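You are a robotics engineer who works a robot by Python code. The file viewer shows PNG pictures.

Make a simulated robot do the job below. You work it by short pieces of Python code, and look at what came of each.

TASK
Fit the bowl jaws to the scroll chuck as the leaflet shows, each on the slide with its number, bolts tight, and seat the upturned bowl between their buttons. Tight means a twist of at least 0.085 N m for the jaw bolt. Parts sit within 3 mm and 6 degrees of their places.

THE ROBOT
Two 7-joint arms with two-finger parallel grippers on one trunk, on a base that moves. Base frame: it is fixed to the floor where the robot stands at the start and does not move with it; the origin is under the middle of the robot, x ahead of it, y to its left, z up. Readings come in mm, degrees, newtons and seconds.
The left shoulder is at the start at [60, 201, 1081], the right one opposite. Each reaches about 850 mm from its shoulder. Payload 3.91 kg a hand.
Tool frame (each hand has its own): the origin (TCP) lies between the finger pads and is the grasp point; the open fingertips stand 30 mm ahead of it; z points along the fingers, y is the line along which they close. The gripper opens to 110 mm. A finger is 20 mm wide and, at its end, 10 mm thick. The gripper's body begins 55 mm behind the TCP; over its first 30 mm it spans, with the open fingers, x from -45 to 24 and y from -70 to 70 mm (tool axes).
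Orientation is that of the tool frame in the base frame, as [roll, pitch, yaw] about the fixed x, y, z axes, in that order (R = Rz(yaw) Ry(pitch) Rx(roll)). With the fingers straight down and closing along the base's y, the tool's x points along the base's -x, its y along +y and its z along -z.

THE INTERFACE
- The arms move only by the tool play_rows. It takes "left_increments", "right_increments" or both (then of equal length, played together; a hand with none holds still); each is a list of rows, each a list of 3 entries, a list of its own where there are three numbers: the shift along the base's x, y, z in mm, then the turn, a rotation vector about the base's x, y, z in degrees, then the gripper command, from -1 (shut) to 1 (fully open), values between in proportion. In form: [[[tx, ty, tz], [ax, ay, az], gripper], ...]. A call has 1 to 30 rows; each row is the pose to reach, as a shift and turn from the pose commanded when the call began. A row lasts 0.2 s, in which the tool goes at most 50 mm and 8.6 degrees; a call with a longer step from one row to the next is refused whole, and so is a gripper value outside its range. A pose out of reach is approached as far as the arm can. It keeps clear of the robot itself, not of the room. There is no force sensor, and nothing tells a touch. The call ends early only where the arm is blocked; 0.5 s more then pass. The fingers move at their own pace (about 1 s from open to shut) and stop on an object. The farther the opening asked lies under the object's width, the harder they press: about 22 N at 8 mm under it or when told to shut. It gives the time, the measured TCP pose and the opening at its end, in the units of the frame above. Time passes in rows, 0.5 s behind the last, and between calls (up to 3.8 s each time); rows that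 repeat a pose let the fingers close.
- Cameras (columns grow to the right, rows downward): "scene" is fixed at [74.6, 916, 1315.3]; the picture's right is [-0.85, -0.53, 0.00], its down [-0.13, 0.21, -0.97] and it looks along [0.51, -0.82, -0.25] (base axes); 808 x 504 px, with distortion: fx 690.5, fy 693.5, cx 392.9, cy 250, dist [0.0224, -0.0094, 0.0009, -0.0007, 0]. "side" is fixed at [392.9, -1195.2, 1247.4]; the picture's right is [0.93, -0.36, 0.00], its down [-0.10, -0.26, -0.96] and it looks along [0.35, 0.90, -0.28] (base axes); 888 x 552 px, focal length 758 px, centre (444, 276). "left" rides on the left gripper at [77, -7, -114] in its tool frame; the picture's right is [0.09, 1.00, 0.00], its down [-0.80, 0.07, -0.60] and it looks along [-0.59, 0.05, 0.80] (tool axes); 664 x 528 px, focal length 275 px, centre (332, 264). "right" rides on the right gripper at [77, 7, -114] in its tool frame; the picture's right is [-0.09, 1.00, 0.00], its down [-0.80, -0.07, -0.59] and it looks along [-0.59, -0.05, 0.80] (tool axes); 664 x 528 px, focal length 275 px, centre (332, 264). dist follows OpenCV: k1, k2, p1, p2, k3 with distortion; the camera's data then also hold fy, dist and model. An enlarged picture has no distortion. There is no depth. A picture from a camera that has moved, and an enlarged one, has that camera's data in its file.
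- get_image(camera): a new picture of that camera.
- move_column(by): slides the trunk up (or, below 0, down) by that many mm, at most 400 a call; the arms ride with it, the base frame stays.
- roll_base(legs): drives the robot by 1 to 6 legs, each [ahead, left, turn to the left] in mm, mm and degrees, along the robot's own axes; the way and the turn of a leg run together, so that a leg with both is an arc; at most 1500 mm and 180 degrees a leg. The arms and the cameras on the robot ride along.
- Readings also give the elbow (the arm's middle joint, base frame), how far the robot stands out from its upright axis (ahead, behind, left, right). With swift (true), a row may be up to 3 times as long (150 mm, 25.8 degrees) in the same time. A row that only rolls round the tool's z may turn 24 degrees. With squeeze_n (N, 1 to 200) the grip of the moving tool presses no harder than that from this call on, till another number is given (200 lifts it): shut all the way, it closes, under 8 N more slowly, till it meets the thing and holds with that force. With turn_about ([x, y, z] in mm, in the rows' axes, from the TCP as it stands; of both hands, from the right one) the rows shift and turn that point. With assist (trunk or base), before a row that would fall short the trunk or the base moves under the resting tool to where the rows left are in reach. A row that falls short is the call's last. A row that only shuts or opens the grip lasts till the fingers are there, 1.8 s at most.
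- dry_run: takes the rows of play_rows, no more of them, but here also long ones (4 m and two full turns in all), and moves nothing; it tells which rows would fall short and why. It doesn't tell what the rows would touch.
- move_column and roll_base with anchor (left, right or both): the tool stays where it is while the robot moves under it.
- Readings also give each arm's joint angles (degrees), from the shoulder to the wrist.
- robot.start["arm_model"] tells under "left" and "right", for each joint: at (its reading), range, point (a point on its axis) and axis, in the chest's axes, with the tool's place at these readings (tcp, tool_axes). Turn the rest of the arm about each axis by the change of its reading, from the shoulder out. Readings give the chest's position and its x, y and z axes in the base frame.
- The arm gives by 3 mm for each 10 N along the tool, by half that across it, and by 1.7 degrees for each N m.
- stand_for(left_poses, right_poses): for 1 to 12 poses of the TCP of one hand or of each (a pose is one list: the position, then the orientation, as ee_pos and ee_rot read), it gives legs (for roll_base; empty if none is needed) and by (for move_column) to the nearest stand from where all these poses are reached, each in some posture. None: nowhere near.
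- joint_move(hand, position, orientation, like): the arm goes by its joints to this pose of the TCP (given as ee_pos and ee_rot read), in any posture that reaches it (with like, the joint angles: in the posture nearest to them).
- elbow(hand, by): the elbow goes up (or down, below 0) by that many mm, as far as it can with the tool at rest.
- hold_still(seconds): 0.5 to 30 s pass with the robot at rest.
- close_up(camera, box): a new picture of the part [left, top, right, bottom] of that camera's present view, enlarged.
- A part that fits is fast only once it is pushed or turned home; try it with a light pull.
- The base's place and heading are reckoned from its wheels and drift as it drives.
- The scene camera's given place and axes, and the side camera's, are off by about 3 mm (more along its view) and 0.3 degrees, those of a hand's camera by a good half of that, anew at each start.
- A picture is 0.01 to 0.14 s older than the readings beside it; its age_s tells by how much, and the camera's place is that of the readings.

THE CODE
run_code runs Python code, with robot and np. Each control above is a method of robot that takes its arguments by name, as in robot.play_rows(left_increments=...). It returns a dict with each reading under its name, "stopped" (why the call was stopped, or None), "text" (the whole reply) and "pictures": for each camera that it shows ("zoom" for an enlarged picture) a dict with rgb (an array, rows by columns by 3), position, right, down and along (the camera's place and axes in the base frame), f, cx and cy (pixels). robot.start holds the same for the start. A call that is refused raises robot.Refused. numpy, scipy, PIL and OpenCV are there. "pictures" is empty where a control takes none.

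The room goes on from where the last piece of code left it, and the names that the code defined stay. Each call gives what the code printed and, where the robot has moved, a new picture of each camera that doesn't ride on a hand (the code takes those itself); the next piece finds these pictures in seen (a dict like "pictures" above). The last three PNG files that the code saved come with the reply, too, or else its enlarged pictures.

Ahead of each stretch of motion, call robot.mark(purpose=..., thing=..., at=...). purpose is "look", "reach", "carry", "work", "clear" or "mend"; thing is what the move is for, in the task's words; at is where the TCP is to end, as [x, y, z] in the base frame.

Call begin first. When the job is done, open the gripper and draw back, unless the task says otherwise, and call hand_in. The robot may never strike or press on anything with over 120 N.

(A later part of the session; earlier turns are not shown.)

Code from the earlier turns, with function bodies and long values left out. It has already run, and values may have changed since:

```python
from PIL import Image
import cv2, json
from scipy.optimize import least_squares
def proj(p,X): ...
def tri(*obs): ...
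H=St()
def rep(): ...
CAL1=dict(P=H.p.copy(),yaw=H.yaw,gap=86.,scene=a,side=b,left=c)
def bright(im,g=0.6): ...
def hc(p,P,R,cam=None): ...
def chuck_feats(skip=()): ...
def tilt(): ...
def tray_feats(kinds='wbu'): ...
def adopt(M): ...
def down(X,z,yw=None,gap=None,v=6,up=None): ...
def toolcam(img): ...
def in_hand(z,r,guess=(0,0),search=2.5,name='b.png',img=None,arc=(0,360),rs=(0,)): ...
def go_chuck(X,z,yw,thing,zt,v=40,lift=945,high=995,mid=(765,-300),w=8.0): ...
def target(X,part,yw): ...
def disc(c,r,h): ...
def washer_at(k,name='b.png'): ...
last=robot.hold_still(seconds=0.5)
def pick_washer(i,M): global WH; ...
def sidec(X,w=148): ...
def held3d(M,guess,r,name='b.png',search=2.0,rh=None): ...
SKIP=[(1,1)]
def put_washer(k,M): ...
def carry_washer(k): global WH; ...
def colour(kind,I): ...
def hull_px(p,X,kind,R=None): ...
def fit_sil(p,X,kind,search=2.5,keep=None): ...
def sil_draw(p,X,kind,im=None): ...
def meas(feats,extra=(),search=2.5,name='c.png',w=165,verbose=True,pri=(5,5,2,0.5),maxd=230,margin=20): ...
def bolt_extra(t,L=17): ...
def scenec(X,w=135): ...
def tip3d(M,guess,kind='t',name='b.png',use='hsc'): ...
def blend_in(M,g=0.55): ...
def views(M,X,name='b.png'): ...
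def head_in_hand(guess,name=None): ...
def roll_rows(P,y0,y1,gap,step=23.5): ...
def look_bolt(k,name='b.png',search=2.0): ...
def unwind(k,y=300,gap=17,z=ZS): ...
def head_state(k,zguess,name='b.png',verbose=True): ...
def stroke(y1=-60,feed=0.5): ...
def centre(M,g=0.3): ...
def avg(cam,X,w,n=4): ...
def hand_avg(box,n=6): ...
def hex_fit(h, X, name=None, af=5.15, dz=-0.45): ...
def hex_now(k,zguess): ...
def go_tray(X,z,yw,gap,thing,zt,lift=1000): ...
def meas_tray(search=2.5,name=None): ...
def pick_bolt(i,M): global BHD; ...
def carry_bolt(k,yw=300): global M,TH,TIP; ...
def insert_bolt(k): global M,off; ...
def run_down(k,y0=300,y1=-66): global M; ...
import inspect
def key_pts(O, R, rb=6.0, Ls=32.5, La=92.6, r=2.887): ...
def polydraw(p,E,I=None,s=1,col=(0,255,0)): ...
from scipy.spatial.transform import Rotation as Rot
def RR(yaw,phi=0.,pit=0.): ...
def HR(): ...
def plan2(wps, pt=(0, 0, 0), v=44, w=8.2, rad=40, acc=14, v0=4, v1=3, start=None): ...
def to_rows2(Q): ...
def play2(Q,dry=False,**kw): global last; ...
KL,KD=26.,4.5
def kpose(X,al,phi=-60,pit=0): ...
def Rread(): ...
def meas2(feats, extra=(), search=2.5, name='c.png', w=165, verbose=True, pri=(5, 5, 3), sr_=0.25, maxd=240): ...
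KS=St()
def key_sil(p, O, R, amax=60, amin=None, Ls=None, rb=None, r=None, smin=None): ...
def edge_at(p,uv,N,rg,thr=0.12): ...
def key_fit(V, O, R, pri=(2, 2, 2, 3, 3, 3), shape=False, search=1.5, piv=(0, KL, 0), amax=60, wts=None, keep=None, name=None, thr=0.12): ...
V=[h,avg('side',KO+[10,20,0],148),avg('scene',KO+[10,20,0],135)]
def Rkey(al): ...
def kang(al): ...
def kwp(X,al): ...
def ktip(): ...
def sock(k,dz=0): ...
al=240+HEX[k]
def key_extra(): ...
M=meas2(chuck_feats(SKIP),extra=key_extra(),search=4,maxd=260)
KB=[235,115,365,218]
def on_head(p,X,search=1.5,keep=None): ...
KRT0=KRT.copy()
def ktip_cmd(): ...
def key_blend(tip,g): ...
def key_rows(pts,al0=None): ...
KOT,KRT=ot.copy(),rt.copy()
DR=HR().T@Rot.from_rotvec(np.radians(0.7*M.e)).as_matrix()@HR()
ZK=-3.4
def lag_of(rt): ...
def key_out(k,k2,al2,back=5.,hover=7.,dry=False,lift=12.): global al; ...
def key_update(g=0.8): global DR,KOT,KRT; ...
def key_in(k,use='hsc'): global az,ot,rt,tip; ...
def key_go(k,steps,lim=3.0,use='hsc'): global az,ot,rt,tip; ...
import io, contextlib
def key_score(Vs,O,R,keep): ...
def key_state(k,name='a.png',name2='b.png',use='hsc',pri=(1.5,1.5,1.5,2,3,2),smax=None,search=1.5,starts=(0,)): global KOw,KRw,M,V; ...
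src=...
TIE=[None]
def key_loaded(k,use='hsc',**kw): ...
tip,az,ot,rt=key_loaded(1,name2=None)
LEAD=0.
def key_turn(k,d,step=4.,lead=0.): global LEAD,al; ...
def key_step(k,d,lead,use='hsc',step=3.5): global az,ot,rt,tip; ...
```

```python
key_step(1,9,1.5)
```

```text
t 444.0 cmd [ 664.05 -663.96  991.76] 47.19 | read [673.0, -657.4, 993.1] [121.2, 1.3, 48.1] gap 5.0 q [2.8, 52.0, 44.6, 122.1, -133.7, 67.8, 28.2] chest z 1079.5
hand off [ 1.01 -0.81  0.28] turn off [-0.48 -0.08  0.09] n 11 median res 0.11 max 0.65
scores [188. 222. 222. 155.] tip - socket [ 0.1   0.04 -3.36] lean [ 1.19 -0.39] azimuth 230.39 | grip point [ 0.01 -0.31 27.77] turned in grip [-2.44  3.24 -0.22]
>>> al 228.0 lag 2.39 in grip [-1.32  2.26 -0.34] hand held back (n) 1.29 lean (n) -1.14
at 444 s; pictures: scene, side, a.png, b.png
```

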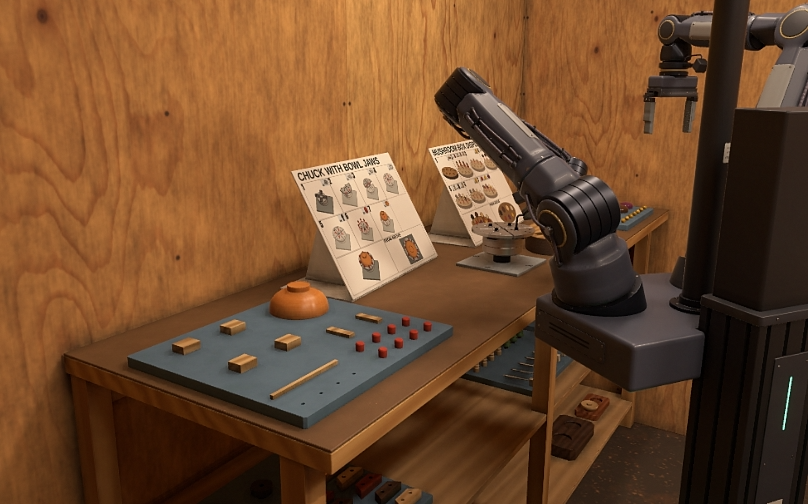

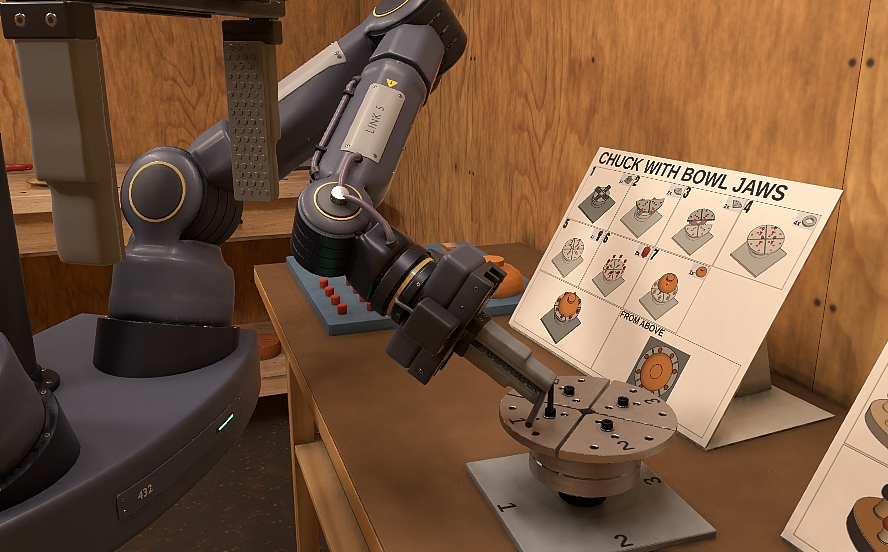

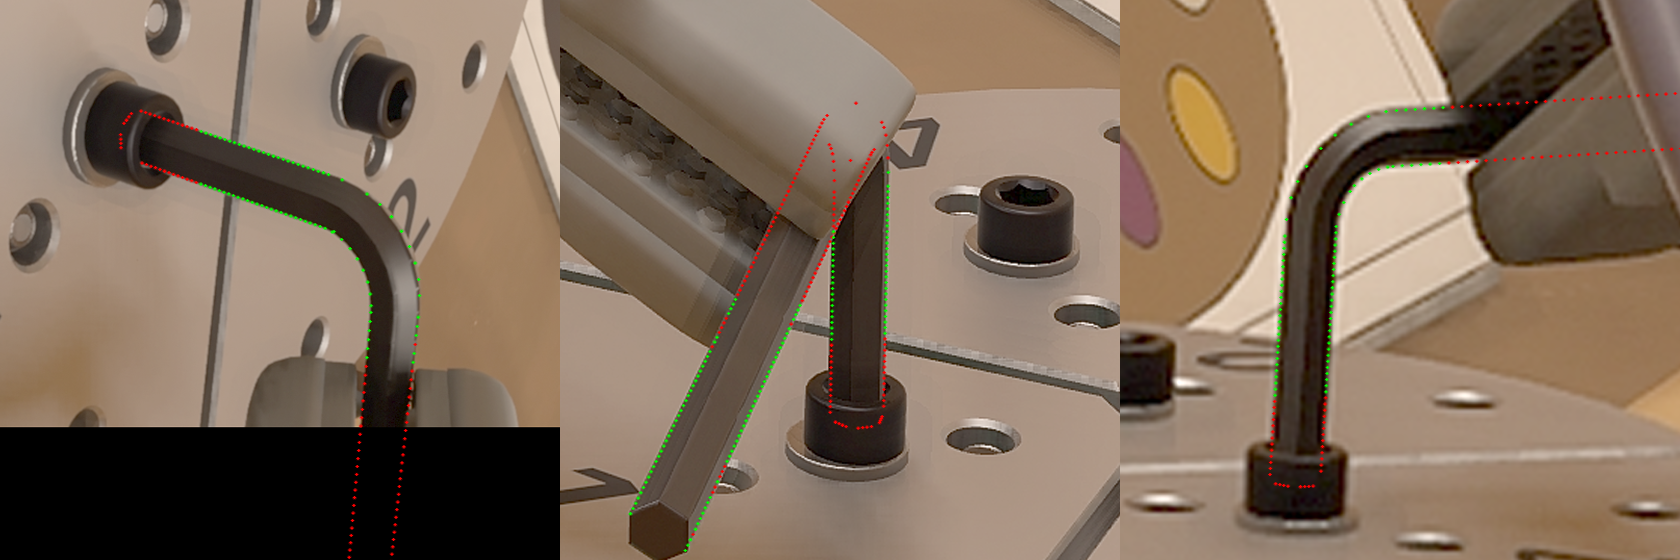

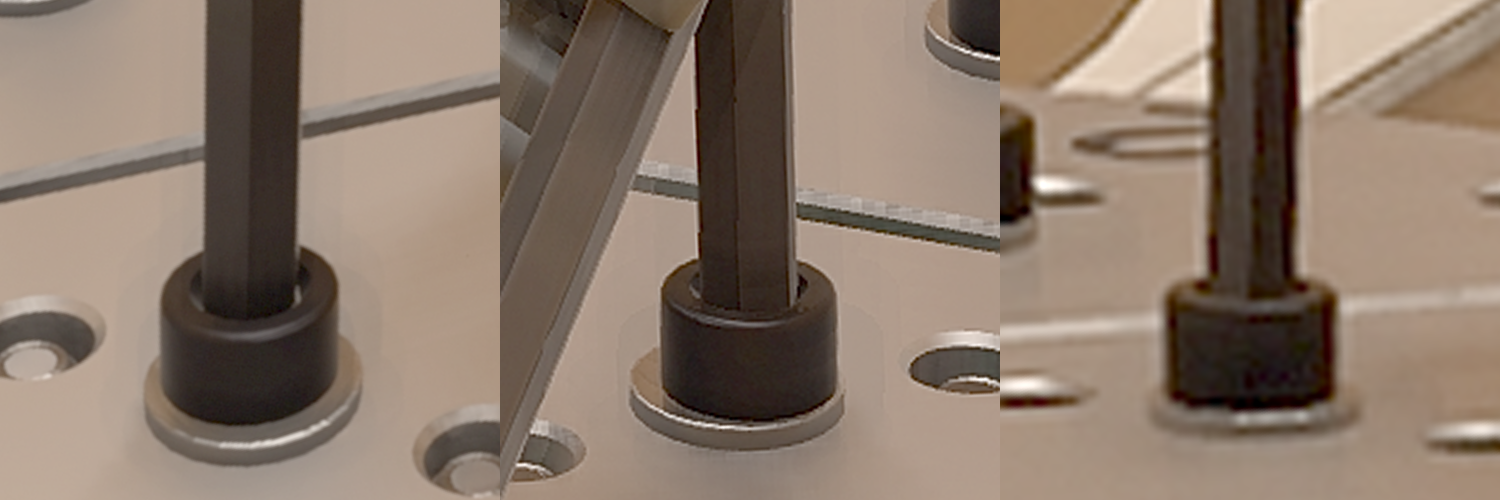

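```python
LEAD=0.
Rm=Rot.from_matrix([KRT,rt]).mean().as_matrix()
robot.mark(purpose='work',thing='jaw bolt',at=[float(a) for a in key_rows([(sock(3,-3),310)])[0][:3]])
r0=key_rows([(sock(1,ZK)+0.6*Rkey(al)[:,2],al+2.5),(sock(1,ZK),al+5)]); a=al+5; al2=310.
W=[kwp(sock(1,5),a),kwp(sock(1,13),a+8),kwp(sock(3,13),al2-6),kwp(sock(3,7.5),al2)]
Q=np.vstack([r0,plan2(W,pt=ktip(),rad=[2,4,3],v=22,w=7.5,acc=7,v0=2.5,v1=2,start=r0[-1])])
r=play2(np.vstack([Q,key_rows([(sock(3,ZK),a) for a in np.arange(310,228,-10)])]),dry=True); assert 'every row' in r['text']
play2(Q); al=al2; rep(); print(last['left_elbow'])
tip,az,ot,rt=key_state(3,pri=(1.5,1.5,1.5,3,3,3),search=2,starts=(0,1.5,3))
def hex_far(k,cams='s'):
    X=sock(k); T=[]
    for c in cams:
        p=avg('side',X,148,5) if c=='s' else hc(hand_avg([int(v) for v in (lambda u:[u[0]-55,u[1]-44,u[0]+55,u[1]+44])(np.clip(proj(hc(CAL1['full'],M.P,M.R),X).ravel(),56,470))],4),M.P,M.R)
        p,e=on_head(p,X); a,s,im=hex_fit(p,X); print('bolt',k,c,'hex corner',a,round(s,2)); T.append(im)
    return np.hstack(T)
Image.fromarray(hex_far(1,'sh')).save('c.png')
```

```text
25 every row is in reach
t 447.6 cmd [ 770.06 -700.72 1002.66] 129.19 | read [779.5, -691.1, 1004.7] [121.0, 1.0, 130.0] gap 5.0 q [-27.5, 77.3, 17.4, 46.3, -84.7, 106.4, 33.6] chest z 1080.3
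[606.7, -506.9, 1201.6]
hand off [-0.44  0.21  0.34] turn off [ 0.13 -0.34 -0.21] n 11 median res 0.14 max 0.7
s head not found [ 1.6  -0.21  1.63]
scores [267. 267. 267.] tip - socket [-0.27  0.87  7.98] lean [0.41 1.74] azimuth 312.83 | grip point [ 0.16 -0.   27.99] turned in grip [-2.78  4.07 -0.27]
bolt 1 s hex corner 52.0 0.4
bolt 1 h hex corner 56.0 0.35
at 448 s; pictures: scene, side, a.png, b.png, c.png
```

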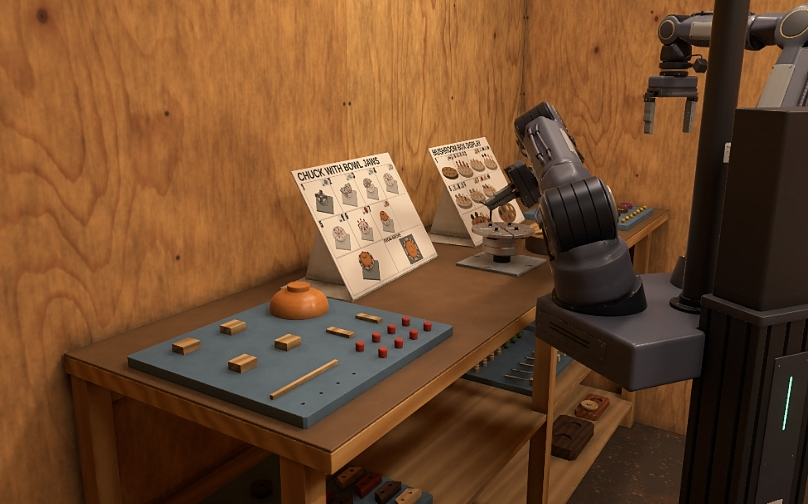

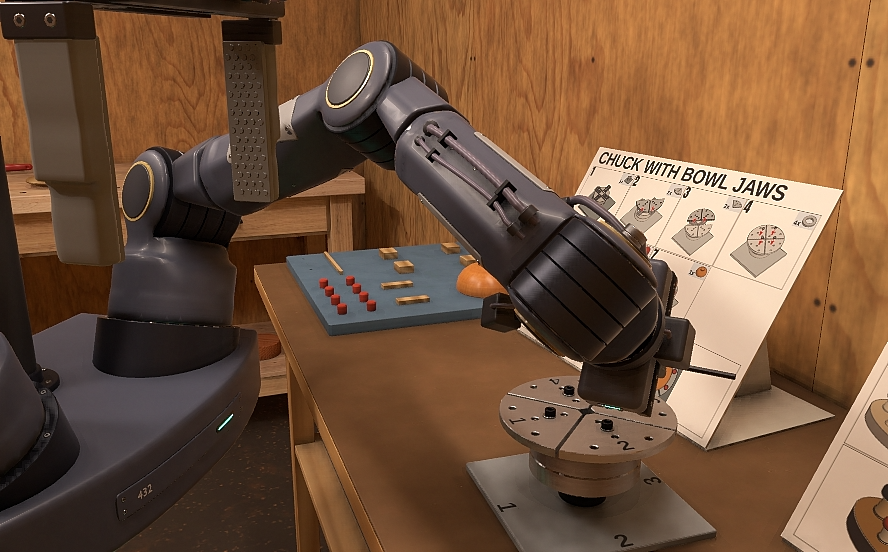

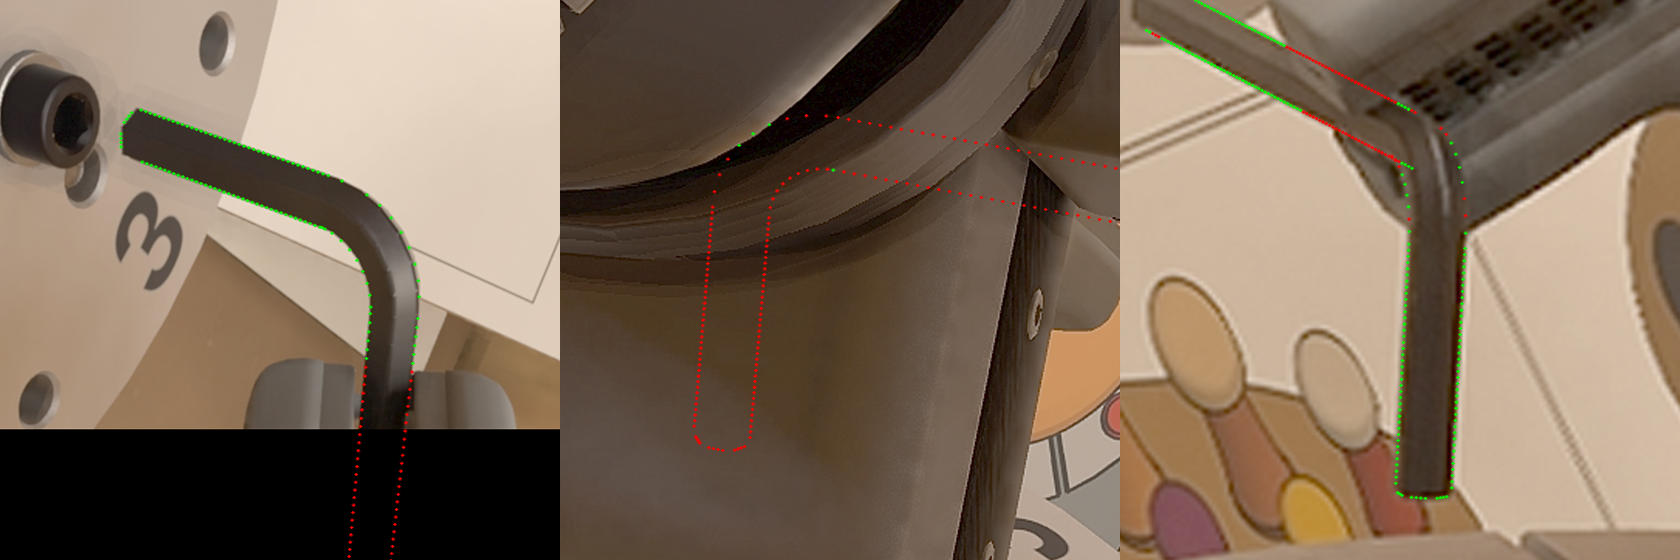

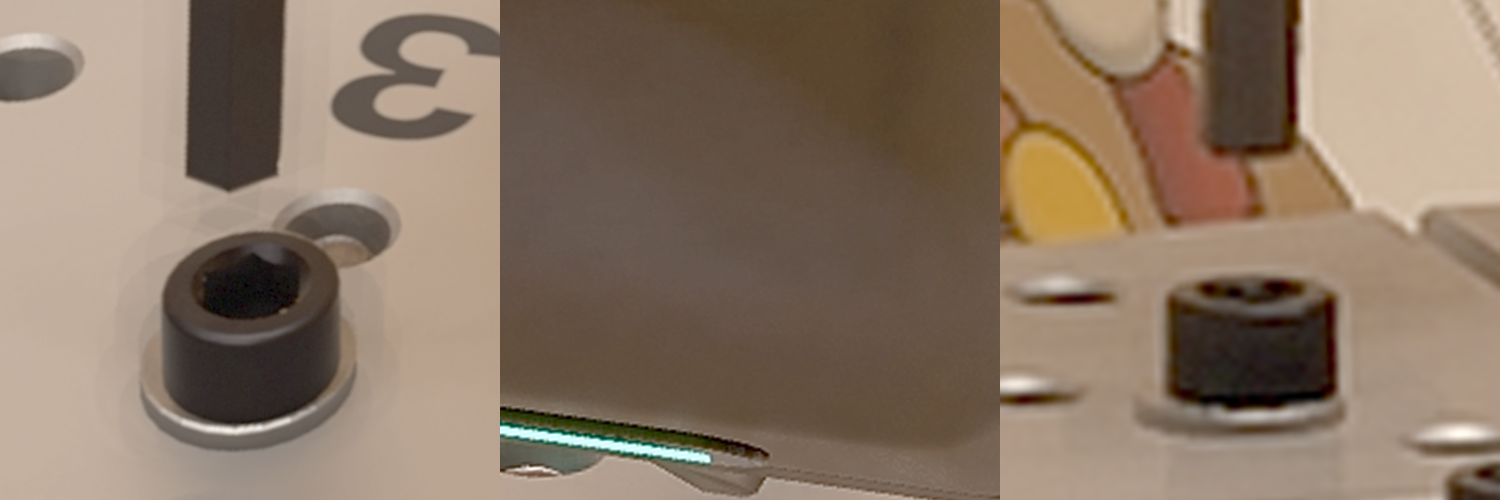

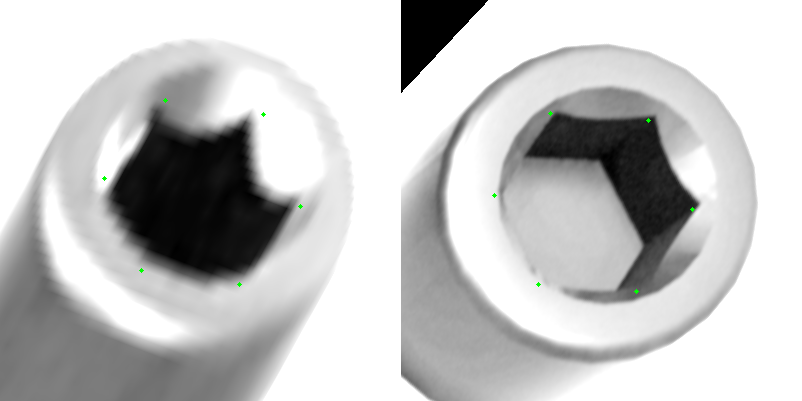

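```python
tip,az,ot,rt=key_state(3,pri=(1.5,1.5,1.5,3,3,3),search=2,starts=(0,2,4),use='hc',name=None,name2=None)
al=314.
def key_in(k,use='hsc'):
    global tip,az,ot,rt
    key_update(); z0=(tip-sock(k))[2]
    play2(key_rows([(sock(k,z),al) for z in(z0*.72,z0*.42,1.4,0.1,-1.0)]))
    tip,az,ot,rt=key_state(k,smax=KS.Ls-6,pri=(0.4,0.6,0.6,1,1,1),use=use); e=tip-sock(k)
    assert np.linalg.norm(e[:2])<1.2 and abs(lag_of(rt)[1])<1.0, 'tip is off the socket'
    key_blend(tip,0.6)
    play2(key_rows([(sock(k,z),al) for z in(-1.3,-2.4,ZK)])); rep()
    tip,az,ot,rt=key_state(k,smax=KS.Ls-8,pri=(0.4,0.6,0.6,1,1,1),use=use); e=tip-sock(k)
    assert e[2]<-2.4 and abs(lag_of(rt)[1])<1.0, 'key is not home'
    key_blend(tip,0.3)
key_in(3,'hc')
```

```text
hand off [-0.44  0.21  0.34] turn off [ 0.13 -0.34 -0.21] n 11 median res 0.14 max 0.7
scores [242. 241. 244.] tip - socket [-0.34  0.88  8.  ] lean [0.05 1.75] azimuth 312.33 | grip point [ 0.07 -0.16 27.92] turned in grip [-2.51  3.76  0.19]
hand off [-0.03  0.1  -0.16] turn off [ 0.24 -0.26 -0.39] n 11 median res 0.11 max 0.64
scores [0] tip - socket [-0.32  0.03 -1.27] lean [-0.65 -0.4 ] azimuth 313.55 | grip point [ 0.2  -0.29 27.99] turned in grip [-1.83  3.62  0.38]
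t 449.7 cmd [ 771.   -699.95  992.65] 130.89 | read [780.6, -690.4, 994.8] [122.3, 2.2, 131.6] gap 5.0 q [-26.9, 78.1, 17.6, 45.7, -83.9, 105.8, 35.8] chest z 1080.3
hand off [-0.06  0.    1.09] turn off [ 0.27 -0.28 -0.43] n 11 median res 0.14 max 0.61
scores [0] tip - socket [-0.38 -0.08 -2.36] lean [-0.74 -0.44] azimuth 313.46 | grip point [ 0.21 -0.28 27.95] turned in grip [-1.71  3.59  0.43]
Traceback (most recent call last):
  File "code129", line 14, in <module>
    key_in(3,'hc')
    ~~~~~~^^^^^^^^
  File "code129", line 12, in key_in
    assert e[2]<-2.4 and abs(lag_of(rt)[1])<1.0, 'key is not home'
           ^^^^^^^^^^^^^^^^^^^^^^^^^^^^^^^^^^^^
AssertionError: key is not home
at 450 s; pictures: scene, side, a.png, b.png
```

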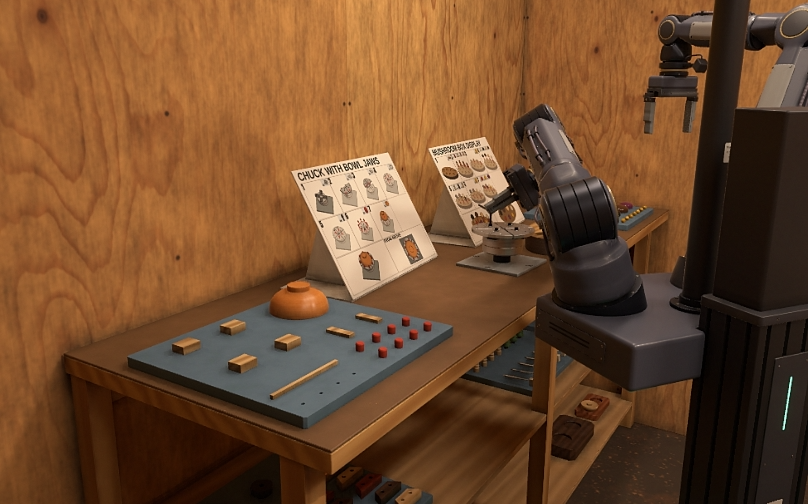

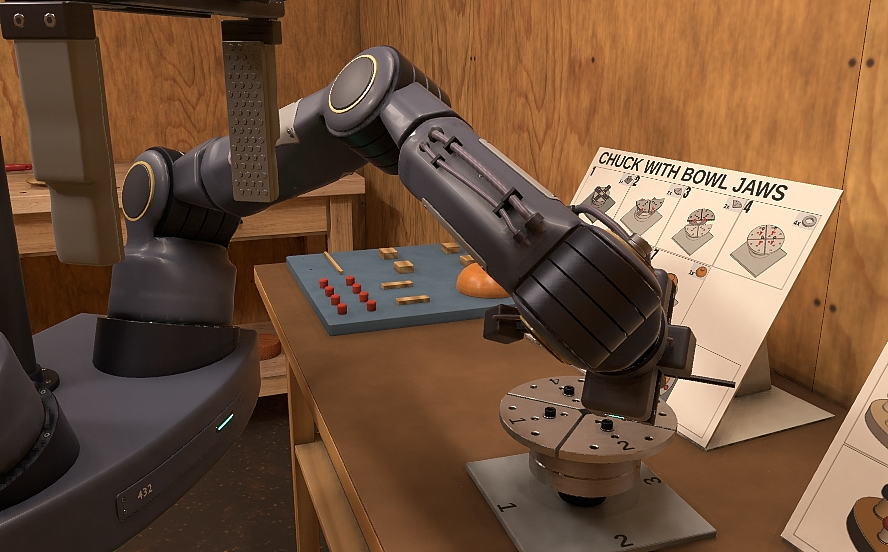

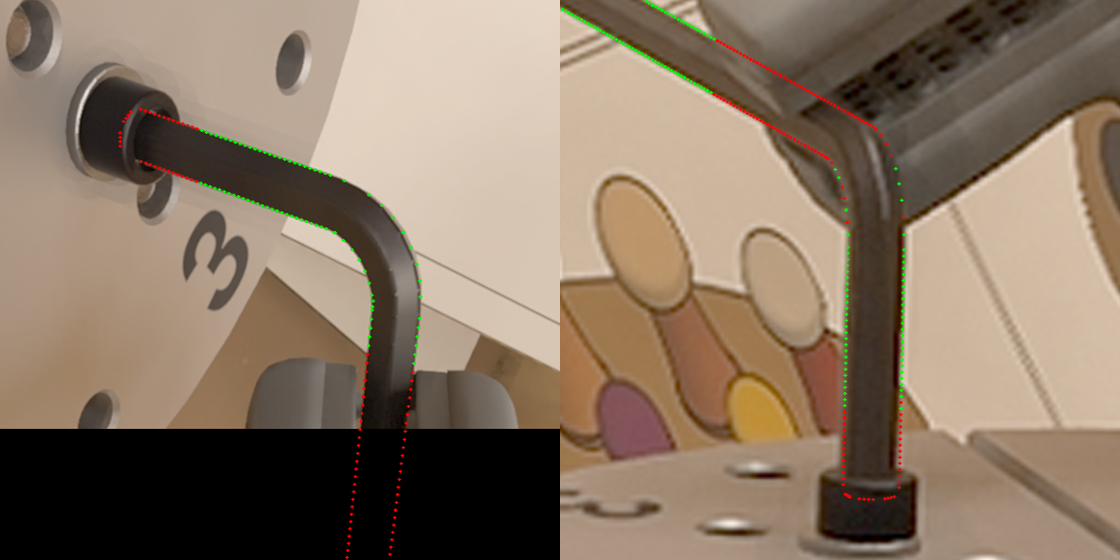

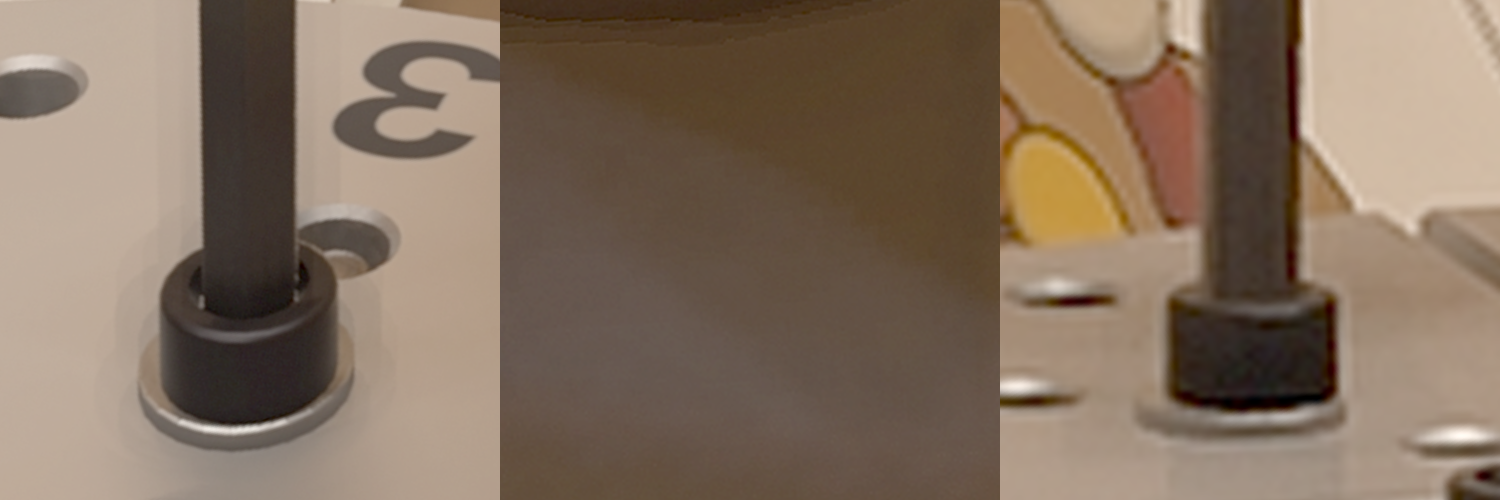

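```python
key_blend(tip,0.5)
ra=np.array(key_rows([(sock(3,-3.7),al)])[0])
KOT_old,KRT_old=KOT.copy(),KRT.copy()
KL=34.; KRT=np.array([[0,-.866025,.5],[-1,0,0],[0,-.5,-.866025]]).T; KOT=np.array([KL,0,21.5]); KRT0=KRT.copy(); KB=[235,100,365,203]
al=315.
rb=np.array(key_rows([(sock(3,-3.7),al)])[0]); print(ra,rb)
yt=RR(rb[3],rb[5],rb[6])[:,1]; zt=RR(rb[3],rb[5],rb[6])[:,2]; dz=((rb-ra)[:3]@zt)*zt; dx=(rb-ra)[:3]-dz; print('advance',np.linalg.norm(dz),'sideways',dx, 'up dir',yt)
rows=[ra.copy()]
for fz,fx,fy in((0,0,0.2),(0.15,0,0.6),(0.5,0.1,0.9),(0.85,0.45,0.9),(1,0.85,0.9),(1,1,0.9)):
    q=ra+(rb-ra)*fx; q[:3]=ra[:3]+fz*dz+fx*dx+fy*yt; q[4]=9; rows.append(q)
r=play2(rows,dry=True); assert 'every row' in r['text']
play2(rows); rep()
src=inspect.getsource(key_state).replace("(P[:,1]<14)|((P[:,1]>42)","(P[:,1]<KL-12)|((P[:,1]>KL+16)"); exec(src)
tip,az,ot,rt=key_state(3,smax=KS.Ls-8,pri=(2,3,4,8,6,6),search=2.5,starts=(-5,0,5,10),use='hc')
```

```text
[ 771.   -699.95  992.35  130.89    0.    -57.48    2.51] [ 782.08 -703.53  988.15  135.19    0.    -59.57   -0.02]
advance 6.66646126592852 sideways [ 7.03 -7.66 -0.83] up dir [0.36 0.36 0.86]
7 every row is in reach
t 451.9 cmd [ 782.4  -703.21  988.93] 135.19 | read [791.2, -693.8, 990.3] [120.3, 0.0, 136.1] gap 9.3 q [-27.9, 84.7, 15.3, 32.2, -84.1, 109.9, 29.1] chest z 1080.3
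hand off [ 0.45 -0.34  0.45] turn off [ 0.01 -0.2  -0.25] n 9 median res 0.09 max 0.71
scores [86. 81. 84. 81.] tip - socket [ 1.49  0.6  -2.35] lean [-6.37  1.01] azimuth 307.68 | grip point [-2.65 -2.99 21.93] turned in grip [ 3.85 -3.55  7.96]
at 452 s; pictures: scene, side, a.png, b.png
```

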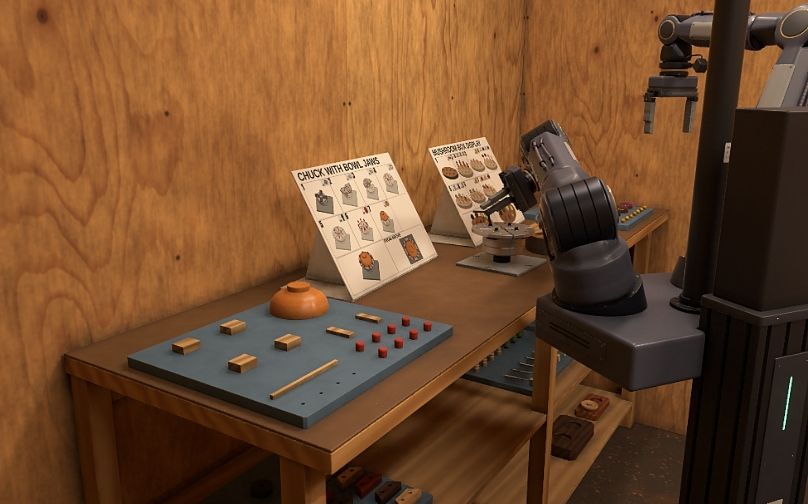

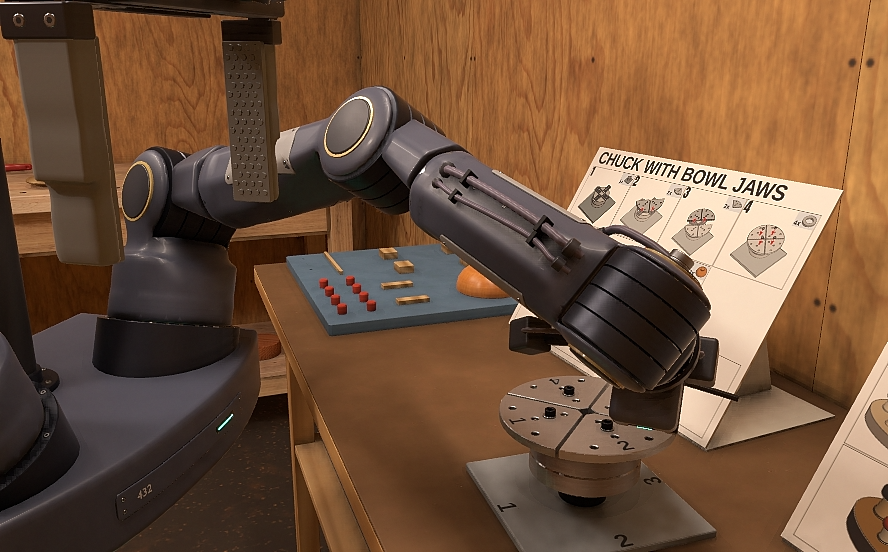

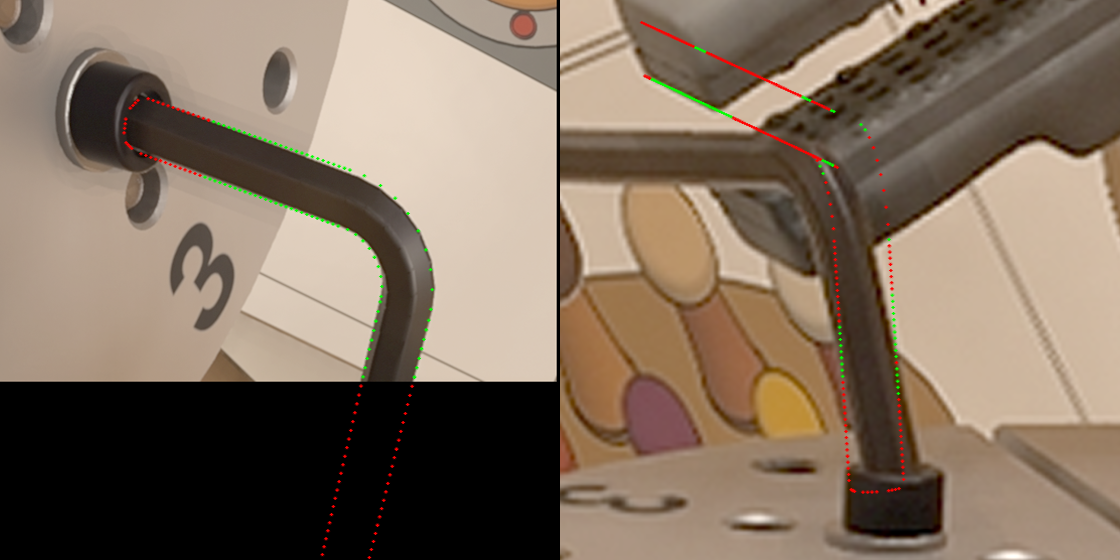

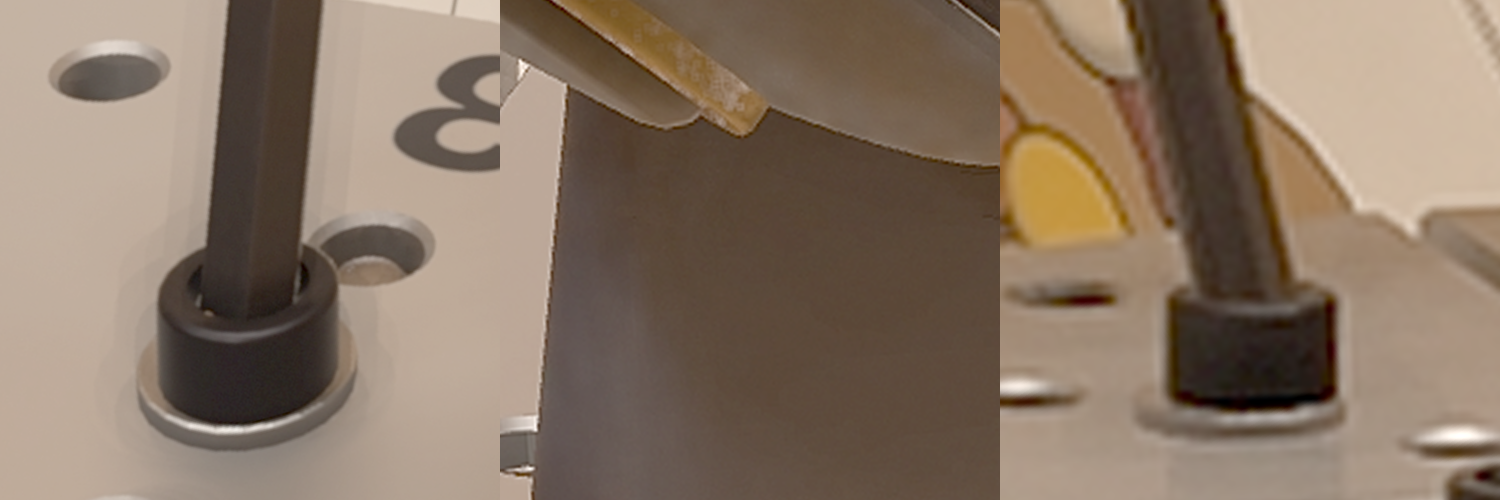

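```python
h=hc(hand_avg([230,90,410,233],4),M.P,M.R); sc=avg('scene',sock(3)+[20,-20,25],135); sc['position']=sc['position']-0.42*sc['down']-0.2*sc['right']
sd=sidec(sock(3)+[40,-40,25])
Image.fromarray(bright(h['rgb'],.55)).save('a.png'); Image.fromarray(cv2.resize(bright(sc['rgb'],.6),None,fx=2,fy=2,interpolation=cv2.INTER_CUBIC)).save('b.png'); Image.fromarray(bright(sd['rgb'],.55)).save('c.png')
```

```text
at 452 s; pictures: a.png, b.png, c.png
```

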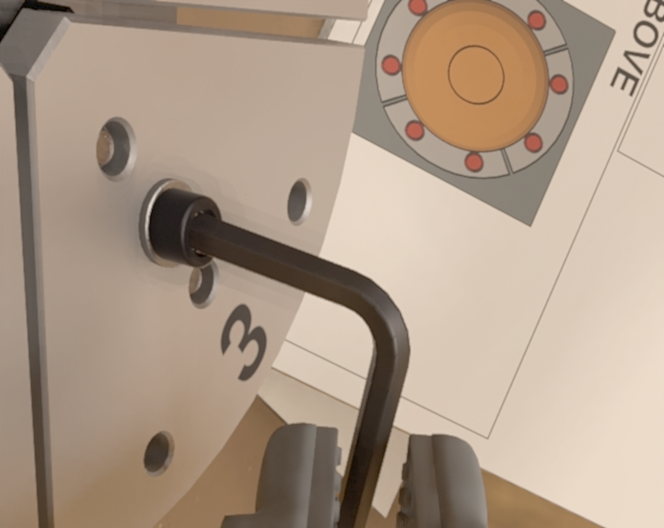

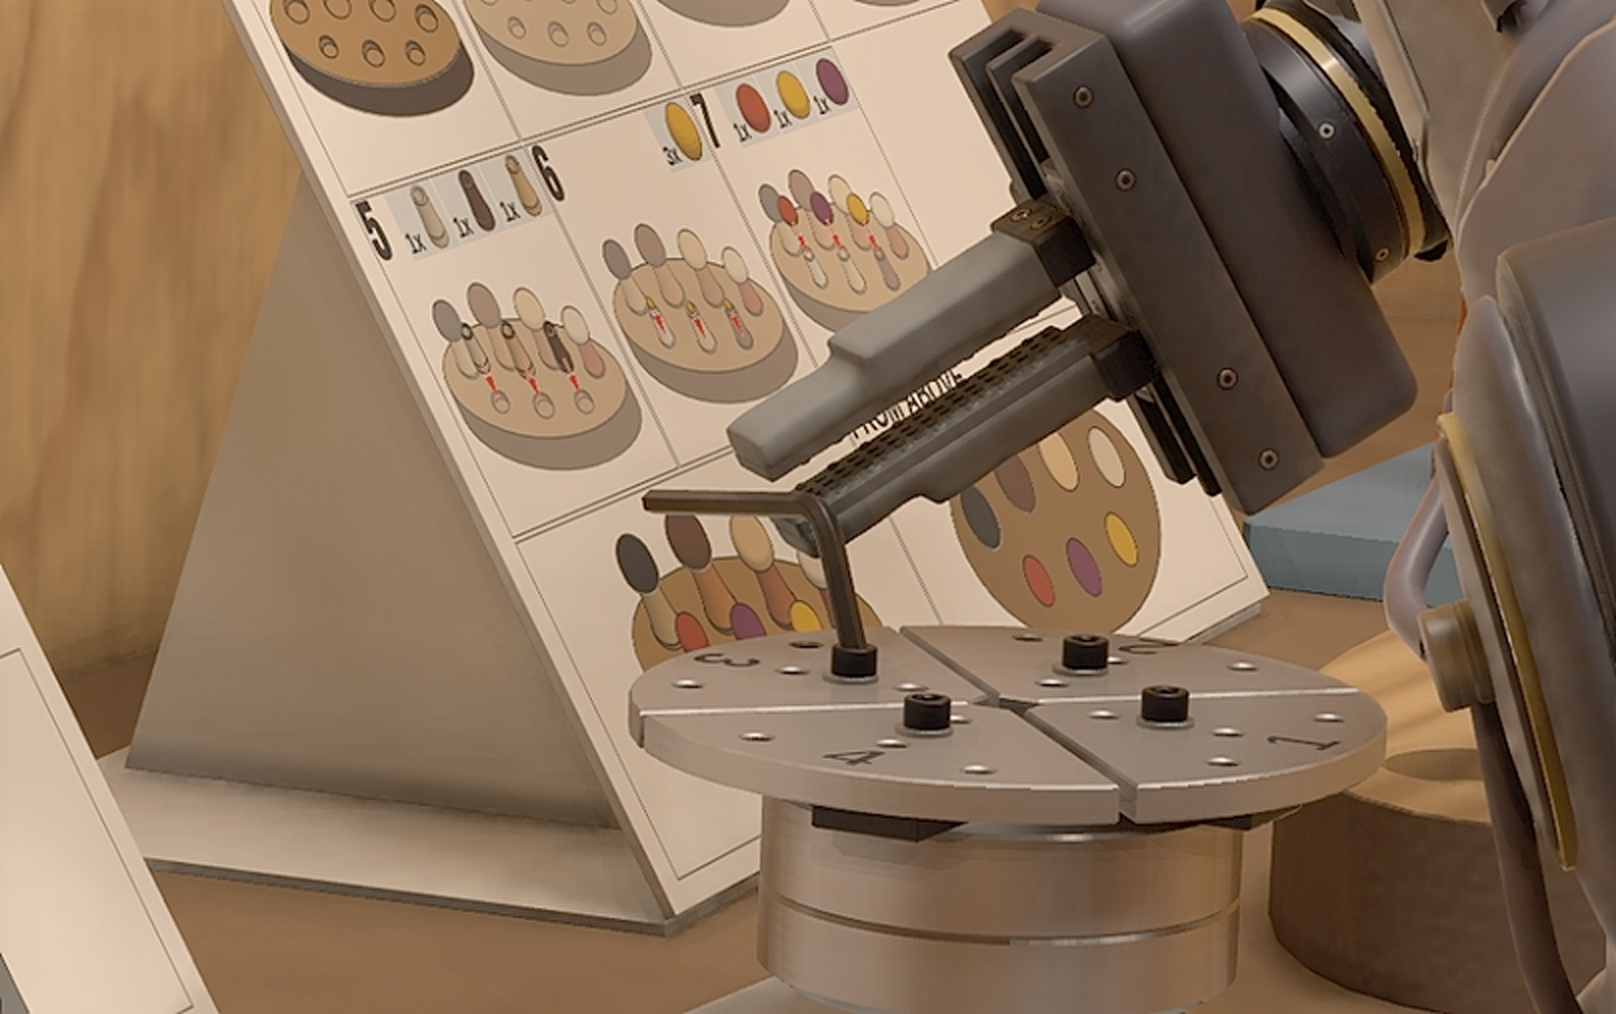

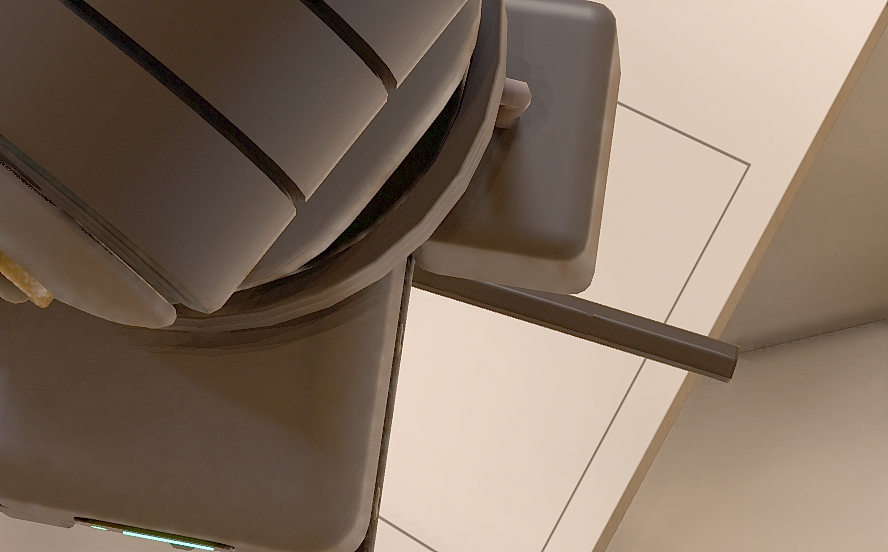

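```python
E,miss=tri((sc,648/2,501/2),(sd,733,362)); print('free end',E,miss)
up=proj(h,sock(3)+[0,0,1])-proj(h,sock(3)); up=(up/np.linalg.norm(up)).ravel()
h2,e1=on_head(h,sock(3),keep=lambda n:n@up<0.75); sc2,e2=on_head(sc,sock(3),keep=lambda n:n[:,1]>-0.75); print(e1,e2)
Tp=sock(3,-3.5)
def rs(x):
    R=Rot.from_rotvec(x[:3]).as_matrix()@Rkey(318); O=Tp+[0,0,x[3]]-R@[KS.Ls,0,0]
    return np.concatenate([O+R@[0,92.3,0]-E,(proj(sc2,O+R@[2.5,2.5,0]).ravel()-np.array([815,503])/2)*.4,(proj(h2,O+R@[2.5,2.5,0]).ravel()-np.array([382,313]))*.15,[x[3]*.3]])
x=least_squares(rs,np.zeros(4)); print(x.x,x.fun.round(1)); x=x.x
R=Rot.from_rotvec(x[:3]).as_matrix()@Rkey(318); O=Tp+[0,0,x[3]]-R@[KS.Ls,0,0]
kp=lambda iv,P:(P[:,0]<KS.Ls-8)&[P[:,1]<24,P[:,1]>55,(P[:,1]>28)|(P[:,0]>14)][iv]
KOw,KRw,_=key_fit([h2,sd,sc2],O,R,pri=(2,2,2,4,4,4),amax=92,wts=[1,.6,.5],keep=kp,name='a.png',search=1.5)
KOw,KRw,_=key_fit([h2,sd,sc2],KOw,KRw,pri=(2,2,2,4,4,4),amax=92,wts=[1,.6,.5],keep=kp,name='a.png',search=0.8)
tip=KOw+KRw@[KS.Ls,0,0]; print('tip-socket',tip-sock(3),'tilt',np.degrees(np.arccos(-KRw[2,0])),'az',np.degrees(np.arctan2(KRw[1,1],KRw[0,1]))%360)
print('turn from upright in key axes (s,a,n)',np.degrees(Rot.from_matrix(Rkey(315).T@KRw).as_rotvec()))
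for a in(10,16,20,24,28,34,40,44,50): print(a,M.R.T@(KOw+KRw@[0,a,0]-M.P))
print(M.R.T@KRw)
Image.fromarray(np.hstack([polydraw(h2,key_pts(KOw,KRw,8.4,33.1,92.3,2.73),bright(h2['rgb'],.55).copy())[:504],polydraw(sc2,key_pts(KOw,KRw,8.4,33.1,92.3,2.73),bright(sc2['rgb'],.6).copy())])).save('b.png')
```

```text
free end [ 847.68 -725.75  961.32] [0.01, 0.01]
[-0.23 -0.06 -0.31] [ 0.07  0.16 -0.57]
[-0.03  0.27  0.02  1.49] [-0.   0.1  0.3  0.2  1.8  1.   1.4  0.4]
key shift [ 0.85 -0.4   0.23] turn [-0.1  -0.31  0.22] shape [33.1   8.4   2.73] n [104, 64, 161] res [0.059, 0.091, 0.111]
key shift [-0.  0.  0.] turn [-0.01  0.04 -0.  ] shape [33.1   8.4   2.73] n [104, 64, 160] res [0.052, 0.101, 0.106]
tip-socket [-0.72 -0.19 -2.79] tilt 15.40735756166194 az 318.41576485553884
turn from upright in key axes (s,a,n) [ -4.42 -12.07  -9.58]
10 [19.96  0.61 28.71]
16 [14.07 -0.11 29.55]
20 [10.13 -0.6  30.11]
24 [ 6.2  -1.08 30.67]
28 [ 2.27 -1.57 31.23]
34 [-3.62 -2.29 32.06]
40 [-9.52 -3.02 32.9 ]
44 [-13.45  -3.51  33.46]
50 [-19.35  -4.23  34.3 ]
[[ 0.16 -0.98 -0.1 ]
 [-0.94 -0.12 -0.32]
 [ 0.3   0.14 -0.94]]
Traceback (most recent call last):
  File "code132", line 17, in <module>
    Image.fromarray(np.hstack([polydraw(h2,key_pts(KOw,KRw,8.4,33.1,92.3,2.73),bright(h2['rgb'],.55).copy())[:504],polydraw(sc2,key_pts(KOw,KRw,8.4,33.1,92.3,2.73),bright(sc2['rgb'],.6).copy())])).save('b.png')
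                    ~~~~~~~~~^^^^^^^^^^^^^^^^^^^^^^^^^^^^^^^^^^^^^^^^^^^^^^^^^^^^^^^^^^^^^^^^^^^^^^^^^^^^^^^^^^^^^^^^^^^^^^^^^^^^^^^^^^^^^^^^^^^^^^^^^^^^^^^^^^^^^^^^^^^^^^^^^^^^^^^^^^^^^^^^^^^^^^
ValueError: all the input array dimensions except for the concatenation axis must match exactly, but along dimension 0, the array at index 0 has size 504 and the array at index 1 has size 507
at 452 s; pictures: a.png
```

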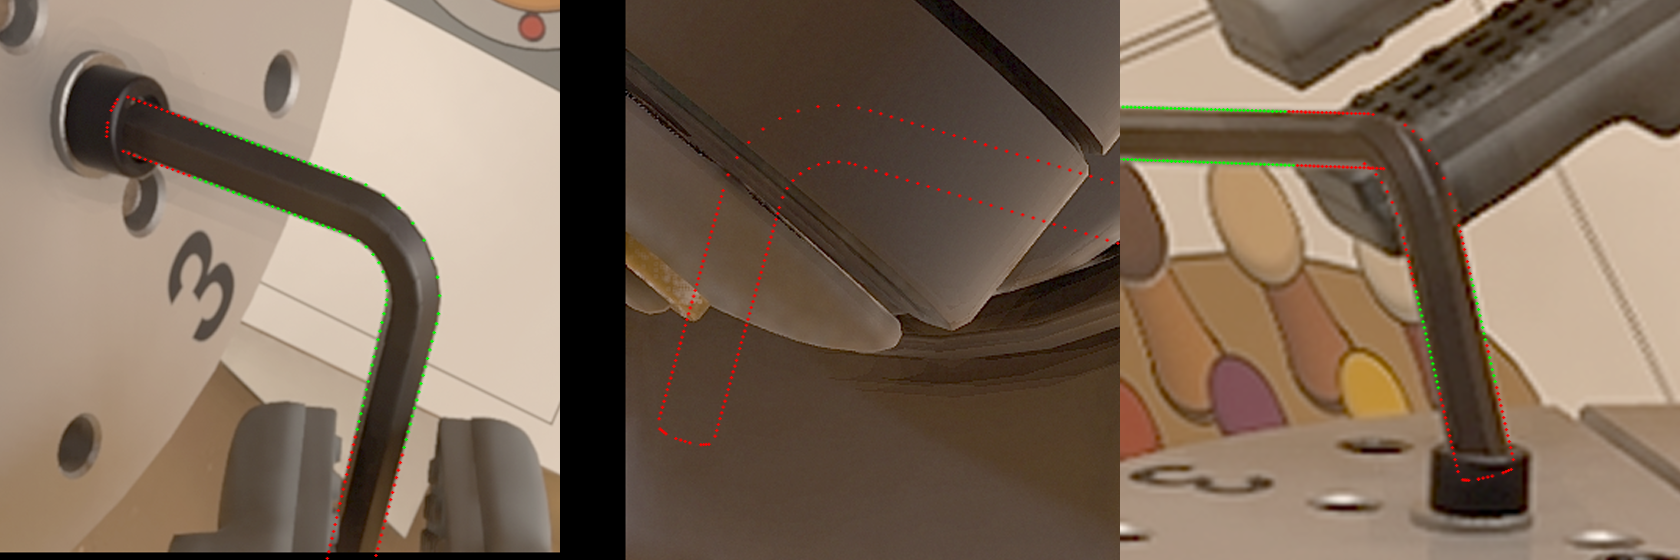

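```python
def pose_for(Ow,Rw,kot,gap):
    Rh=Rw@KRT0.T; P=Ow-Rh@kot; e=Rot.from_matrix(Rh@DR.T).as_euler('xyz',degrees=True)
    return np.array([*P,(e[2]-H.yaw+180)%360-180+H.yaw,gap,e[0]%360-180,e[1]])
KL=31.
H.p=H.p+0.6*M.x[:3]
q1=pose_for(KOw,KRw,np.array([KL,0,34.5]),18); q2=pose_for(KOw,KRw,np.array([KL,0,21.]),18); print(q1,q2)
R0=HR(); q0=np.array([*(H.p-0.8*R0[:,2]-0.4*R0[:,1]),H.yaw,18,H.phi,H.pit]); q00=q0.copy(); q00[:3]-=0.8*R0[:,2]+0.4*R0[:,1]
Q=np.vstack([q0,q00,plan2([[*(q1[:3]+RR(*q1[[3,5,6]])@[0,0,30]),*q1[3:]]],pt=(0,0,30),v=20,w=4.5,start=q00)])
for q in Q:
    R=RR(q[3],q[5],q[6])@DR; print(q.round(1),[ (R.T@(KOw+KRw@[0,a,0]-q[:3])).round(1) for a in(20,41)])
r=play2(np.vstack([Q,q2]),dry=True); assert 'every row' in r['text']
robot.mark(purpose='mend',thing='hex key',at=[float(a) for a in q2[:3]])
play2(Q); rep()
def key_free(k,O,R,use='hsc'):
    global M,KOw,KRw
    KOT_,KRT_=KOT,KRT
    M=meas2(chuck_feats(SKIP),extra=[(np.array([O+R@[s,a,n] for s in(-5,34) for a in(-5,8) for n in(-5,5)])-H.p)@HR()],search=3,maxd=260,name=None)
    h=hc(hand_avg([230,90,410,233],4),M.P,M.R); sc=avg('scene',sock(k)+[20,-20,25],135); sc['position']=sc['position']-0.42*sc['down']-0.2*sc['right']; sd=sidec(sock(k)+[40,-40,25])
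    up=proj(h,sock(k)+[0,0,1])-proj(h,sock(k)); up=(up/np.linalg.norm(up)).ravel()
    h2,e1=on_head(h,sock(k),keep=lambda n:n@up<0.75); sc2,e2=on_head(sc,sock(k),keep=lambda n:n[:,1]>-0.75)
    kp=lambda iv,P:(P[:,0]<KS.Ls-8)&[P[:,1]<20,P[:,1]>55,(P[:,1]>45)|(P[:,0]>14)][iv]
    for sr in(1.5,0.8): O,R,_=key_fit([h2,sd,sc2],O,R,pri=(2,2,2,4,4,4),amax=92,wts=[1,.6,.5],keep=kp,name='a.png',search=sr)
    KOw,KRw=O,R; Image.fromarray(np.hstack([bright(h2['rgb'],.55)[:500],bright(sc2['rgb'],.6)[:500]])).save('b.png')
    print('tip-socket',O+R@[KS.Ls,0,0]-sock(k),'turn from upright (s,a,n)',np.degrees(Rot.from_matrix(Rkey(315).T@R).as_rotvec()),[(M.R.T@(O+R@[0,a,0]-M.P)).round(1) for a in(KL-10,KL+10)])
key_free(3,KOw,KRw)
```

```text
[ 787.91 -707.32  994.41  138.6    18.    -47.8   -10.03] [ 793.43 -698.76  985.55  138.6    18.    -47.8   -10.03]
[ 782.  -704.   989.3  135.2   18.   -59.6   -0. ] [array([ 9.9, -0.2, 30.9]), array([-10.8,  -2.7,  33.7])]
[ 781.4 -704.7  989.3  135.2   18.   -59.6   -0. ] [array([ 9.9,  0.2, 31.7]), array([-10.8,  -2.3,  34.5])]
[ 782.4 -705.2  990.3  135.8   18.   -57.5   -1.7] [array([10.1,  0.1, 32.1]), array([-10.7,  -1.9,  34.6])]
[ 783.9 -705.8  991.7  136.6   18.   -54.6   -4.3] [array([10.4,  0. , 32.8]), array([-10.5,  -1.3,  34.6])]
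[ 785.6 -706.5  992.9  137.5   18.   -51.6   -6.8] [array([10.7, -0. , 33.5]), array([-10.3,  -0.7,  34.6])]
[ 787.  -707.   993.8  138.2   18.   -49.3   -8.7] [array([10.9, -0. , 34.1]), array([-10.1,  -0.3,  34.5])]
[ 787.9 -707.3  994.4  138.6   18.   -47.8  -10. ] [array([11. , -0. , 34.5]), array([-10. ,   0. ,  34.5])]
8 every row is in reach
t 454.0 cmd [ 787.91 -707.32  994.41] 138.6 | read [796.5, -698.3, 995.4] [130.5, -8.8, 139.0] gap 18.2 q [-29.1, 93.1, 17.2, 6.2, -80.3, 115.3, 9.8] chest z 1080.3
hand off [-0.53 -0.12 -0.48] turn off [ 0.16 -1.6  -0.94] n 9 median res 0.13 max 0.72
key shift [-0.    0.26  1.13] turn [-1.    2.58 -0.12] shape [33.1   8.4   2.73] n [96, 58, 128] res [0.039, 0.102, 0.107]
key shift [-0.01  0.    0.02] turn [-0.02  0.09 -0.01] shape [33.1   8.4   2.73] n [96, 58, 128] res [0.037, 0.119, 0.106]
tip-socket [-0.61 -0.36 -2.71] turn from upright (s,a,n) [-5.2  -9.34 -9.91] [array([10.1, -0.4, 33.2]), array([-9.8, -0.4, 33.9])]
at 454 s; pictures: scene, side, a.png, b.png
```

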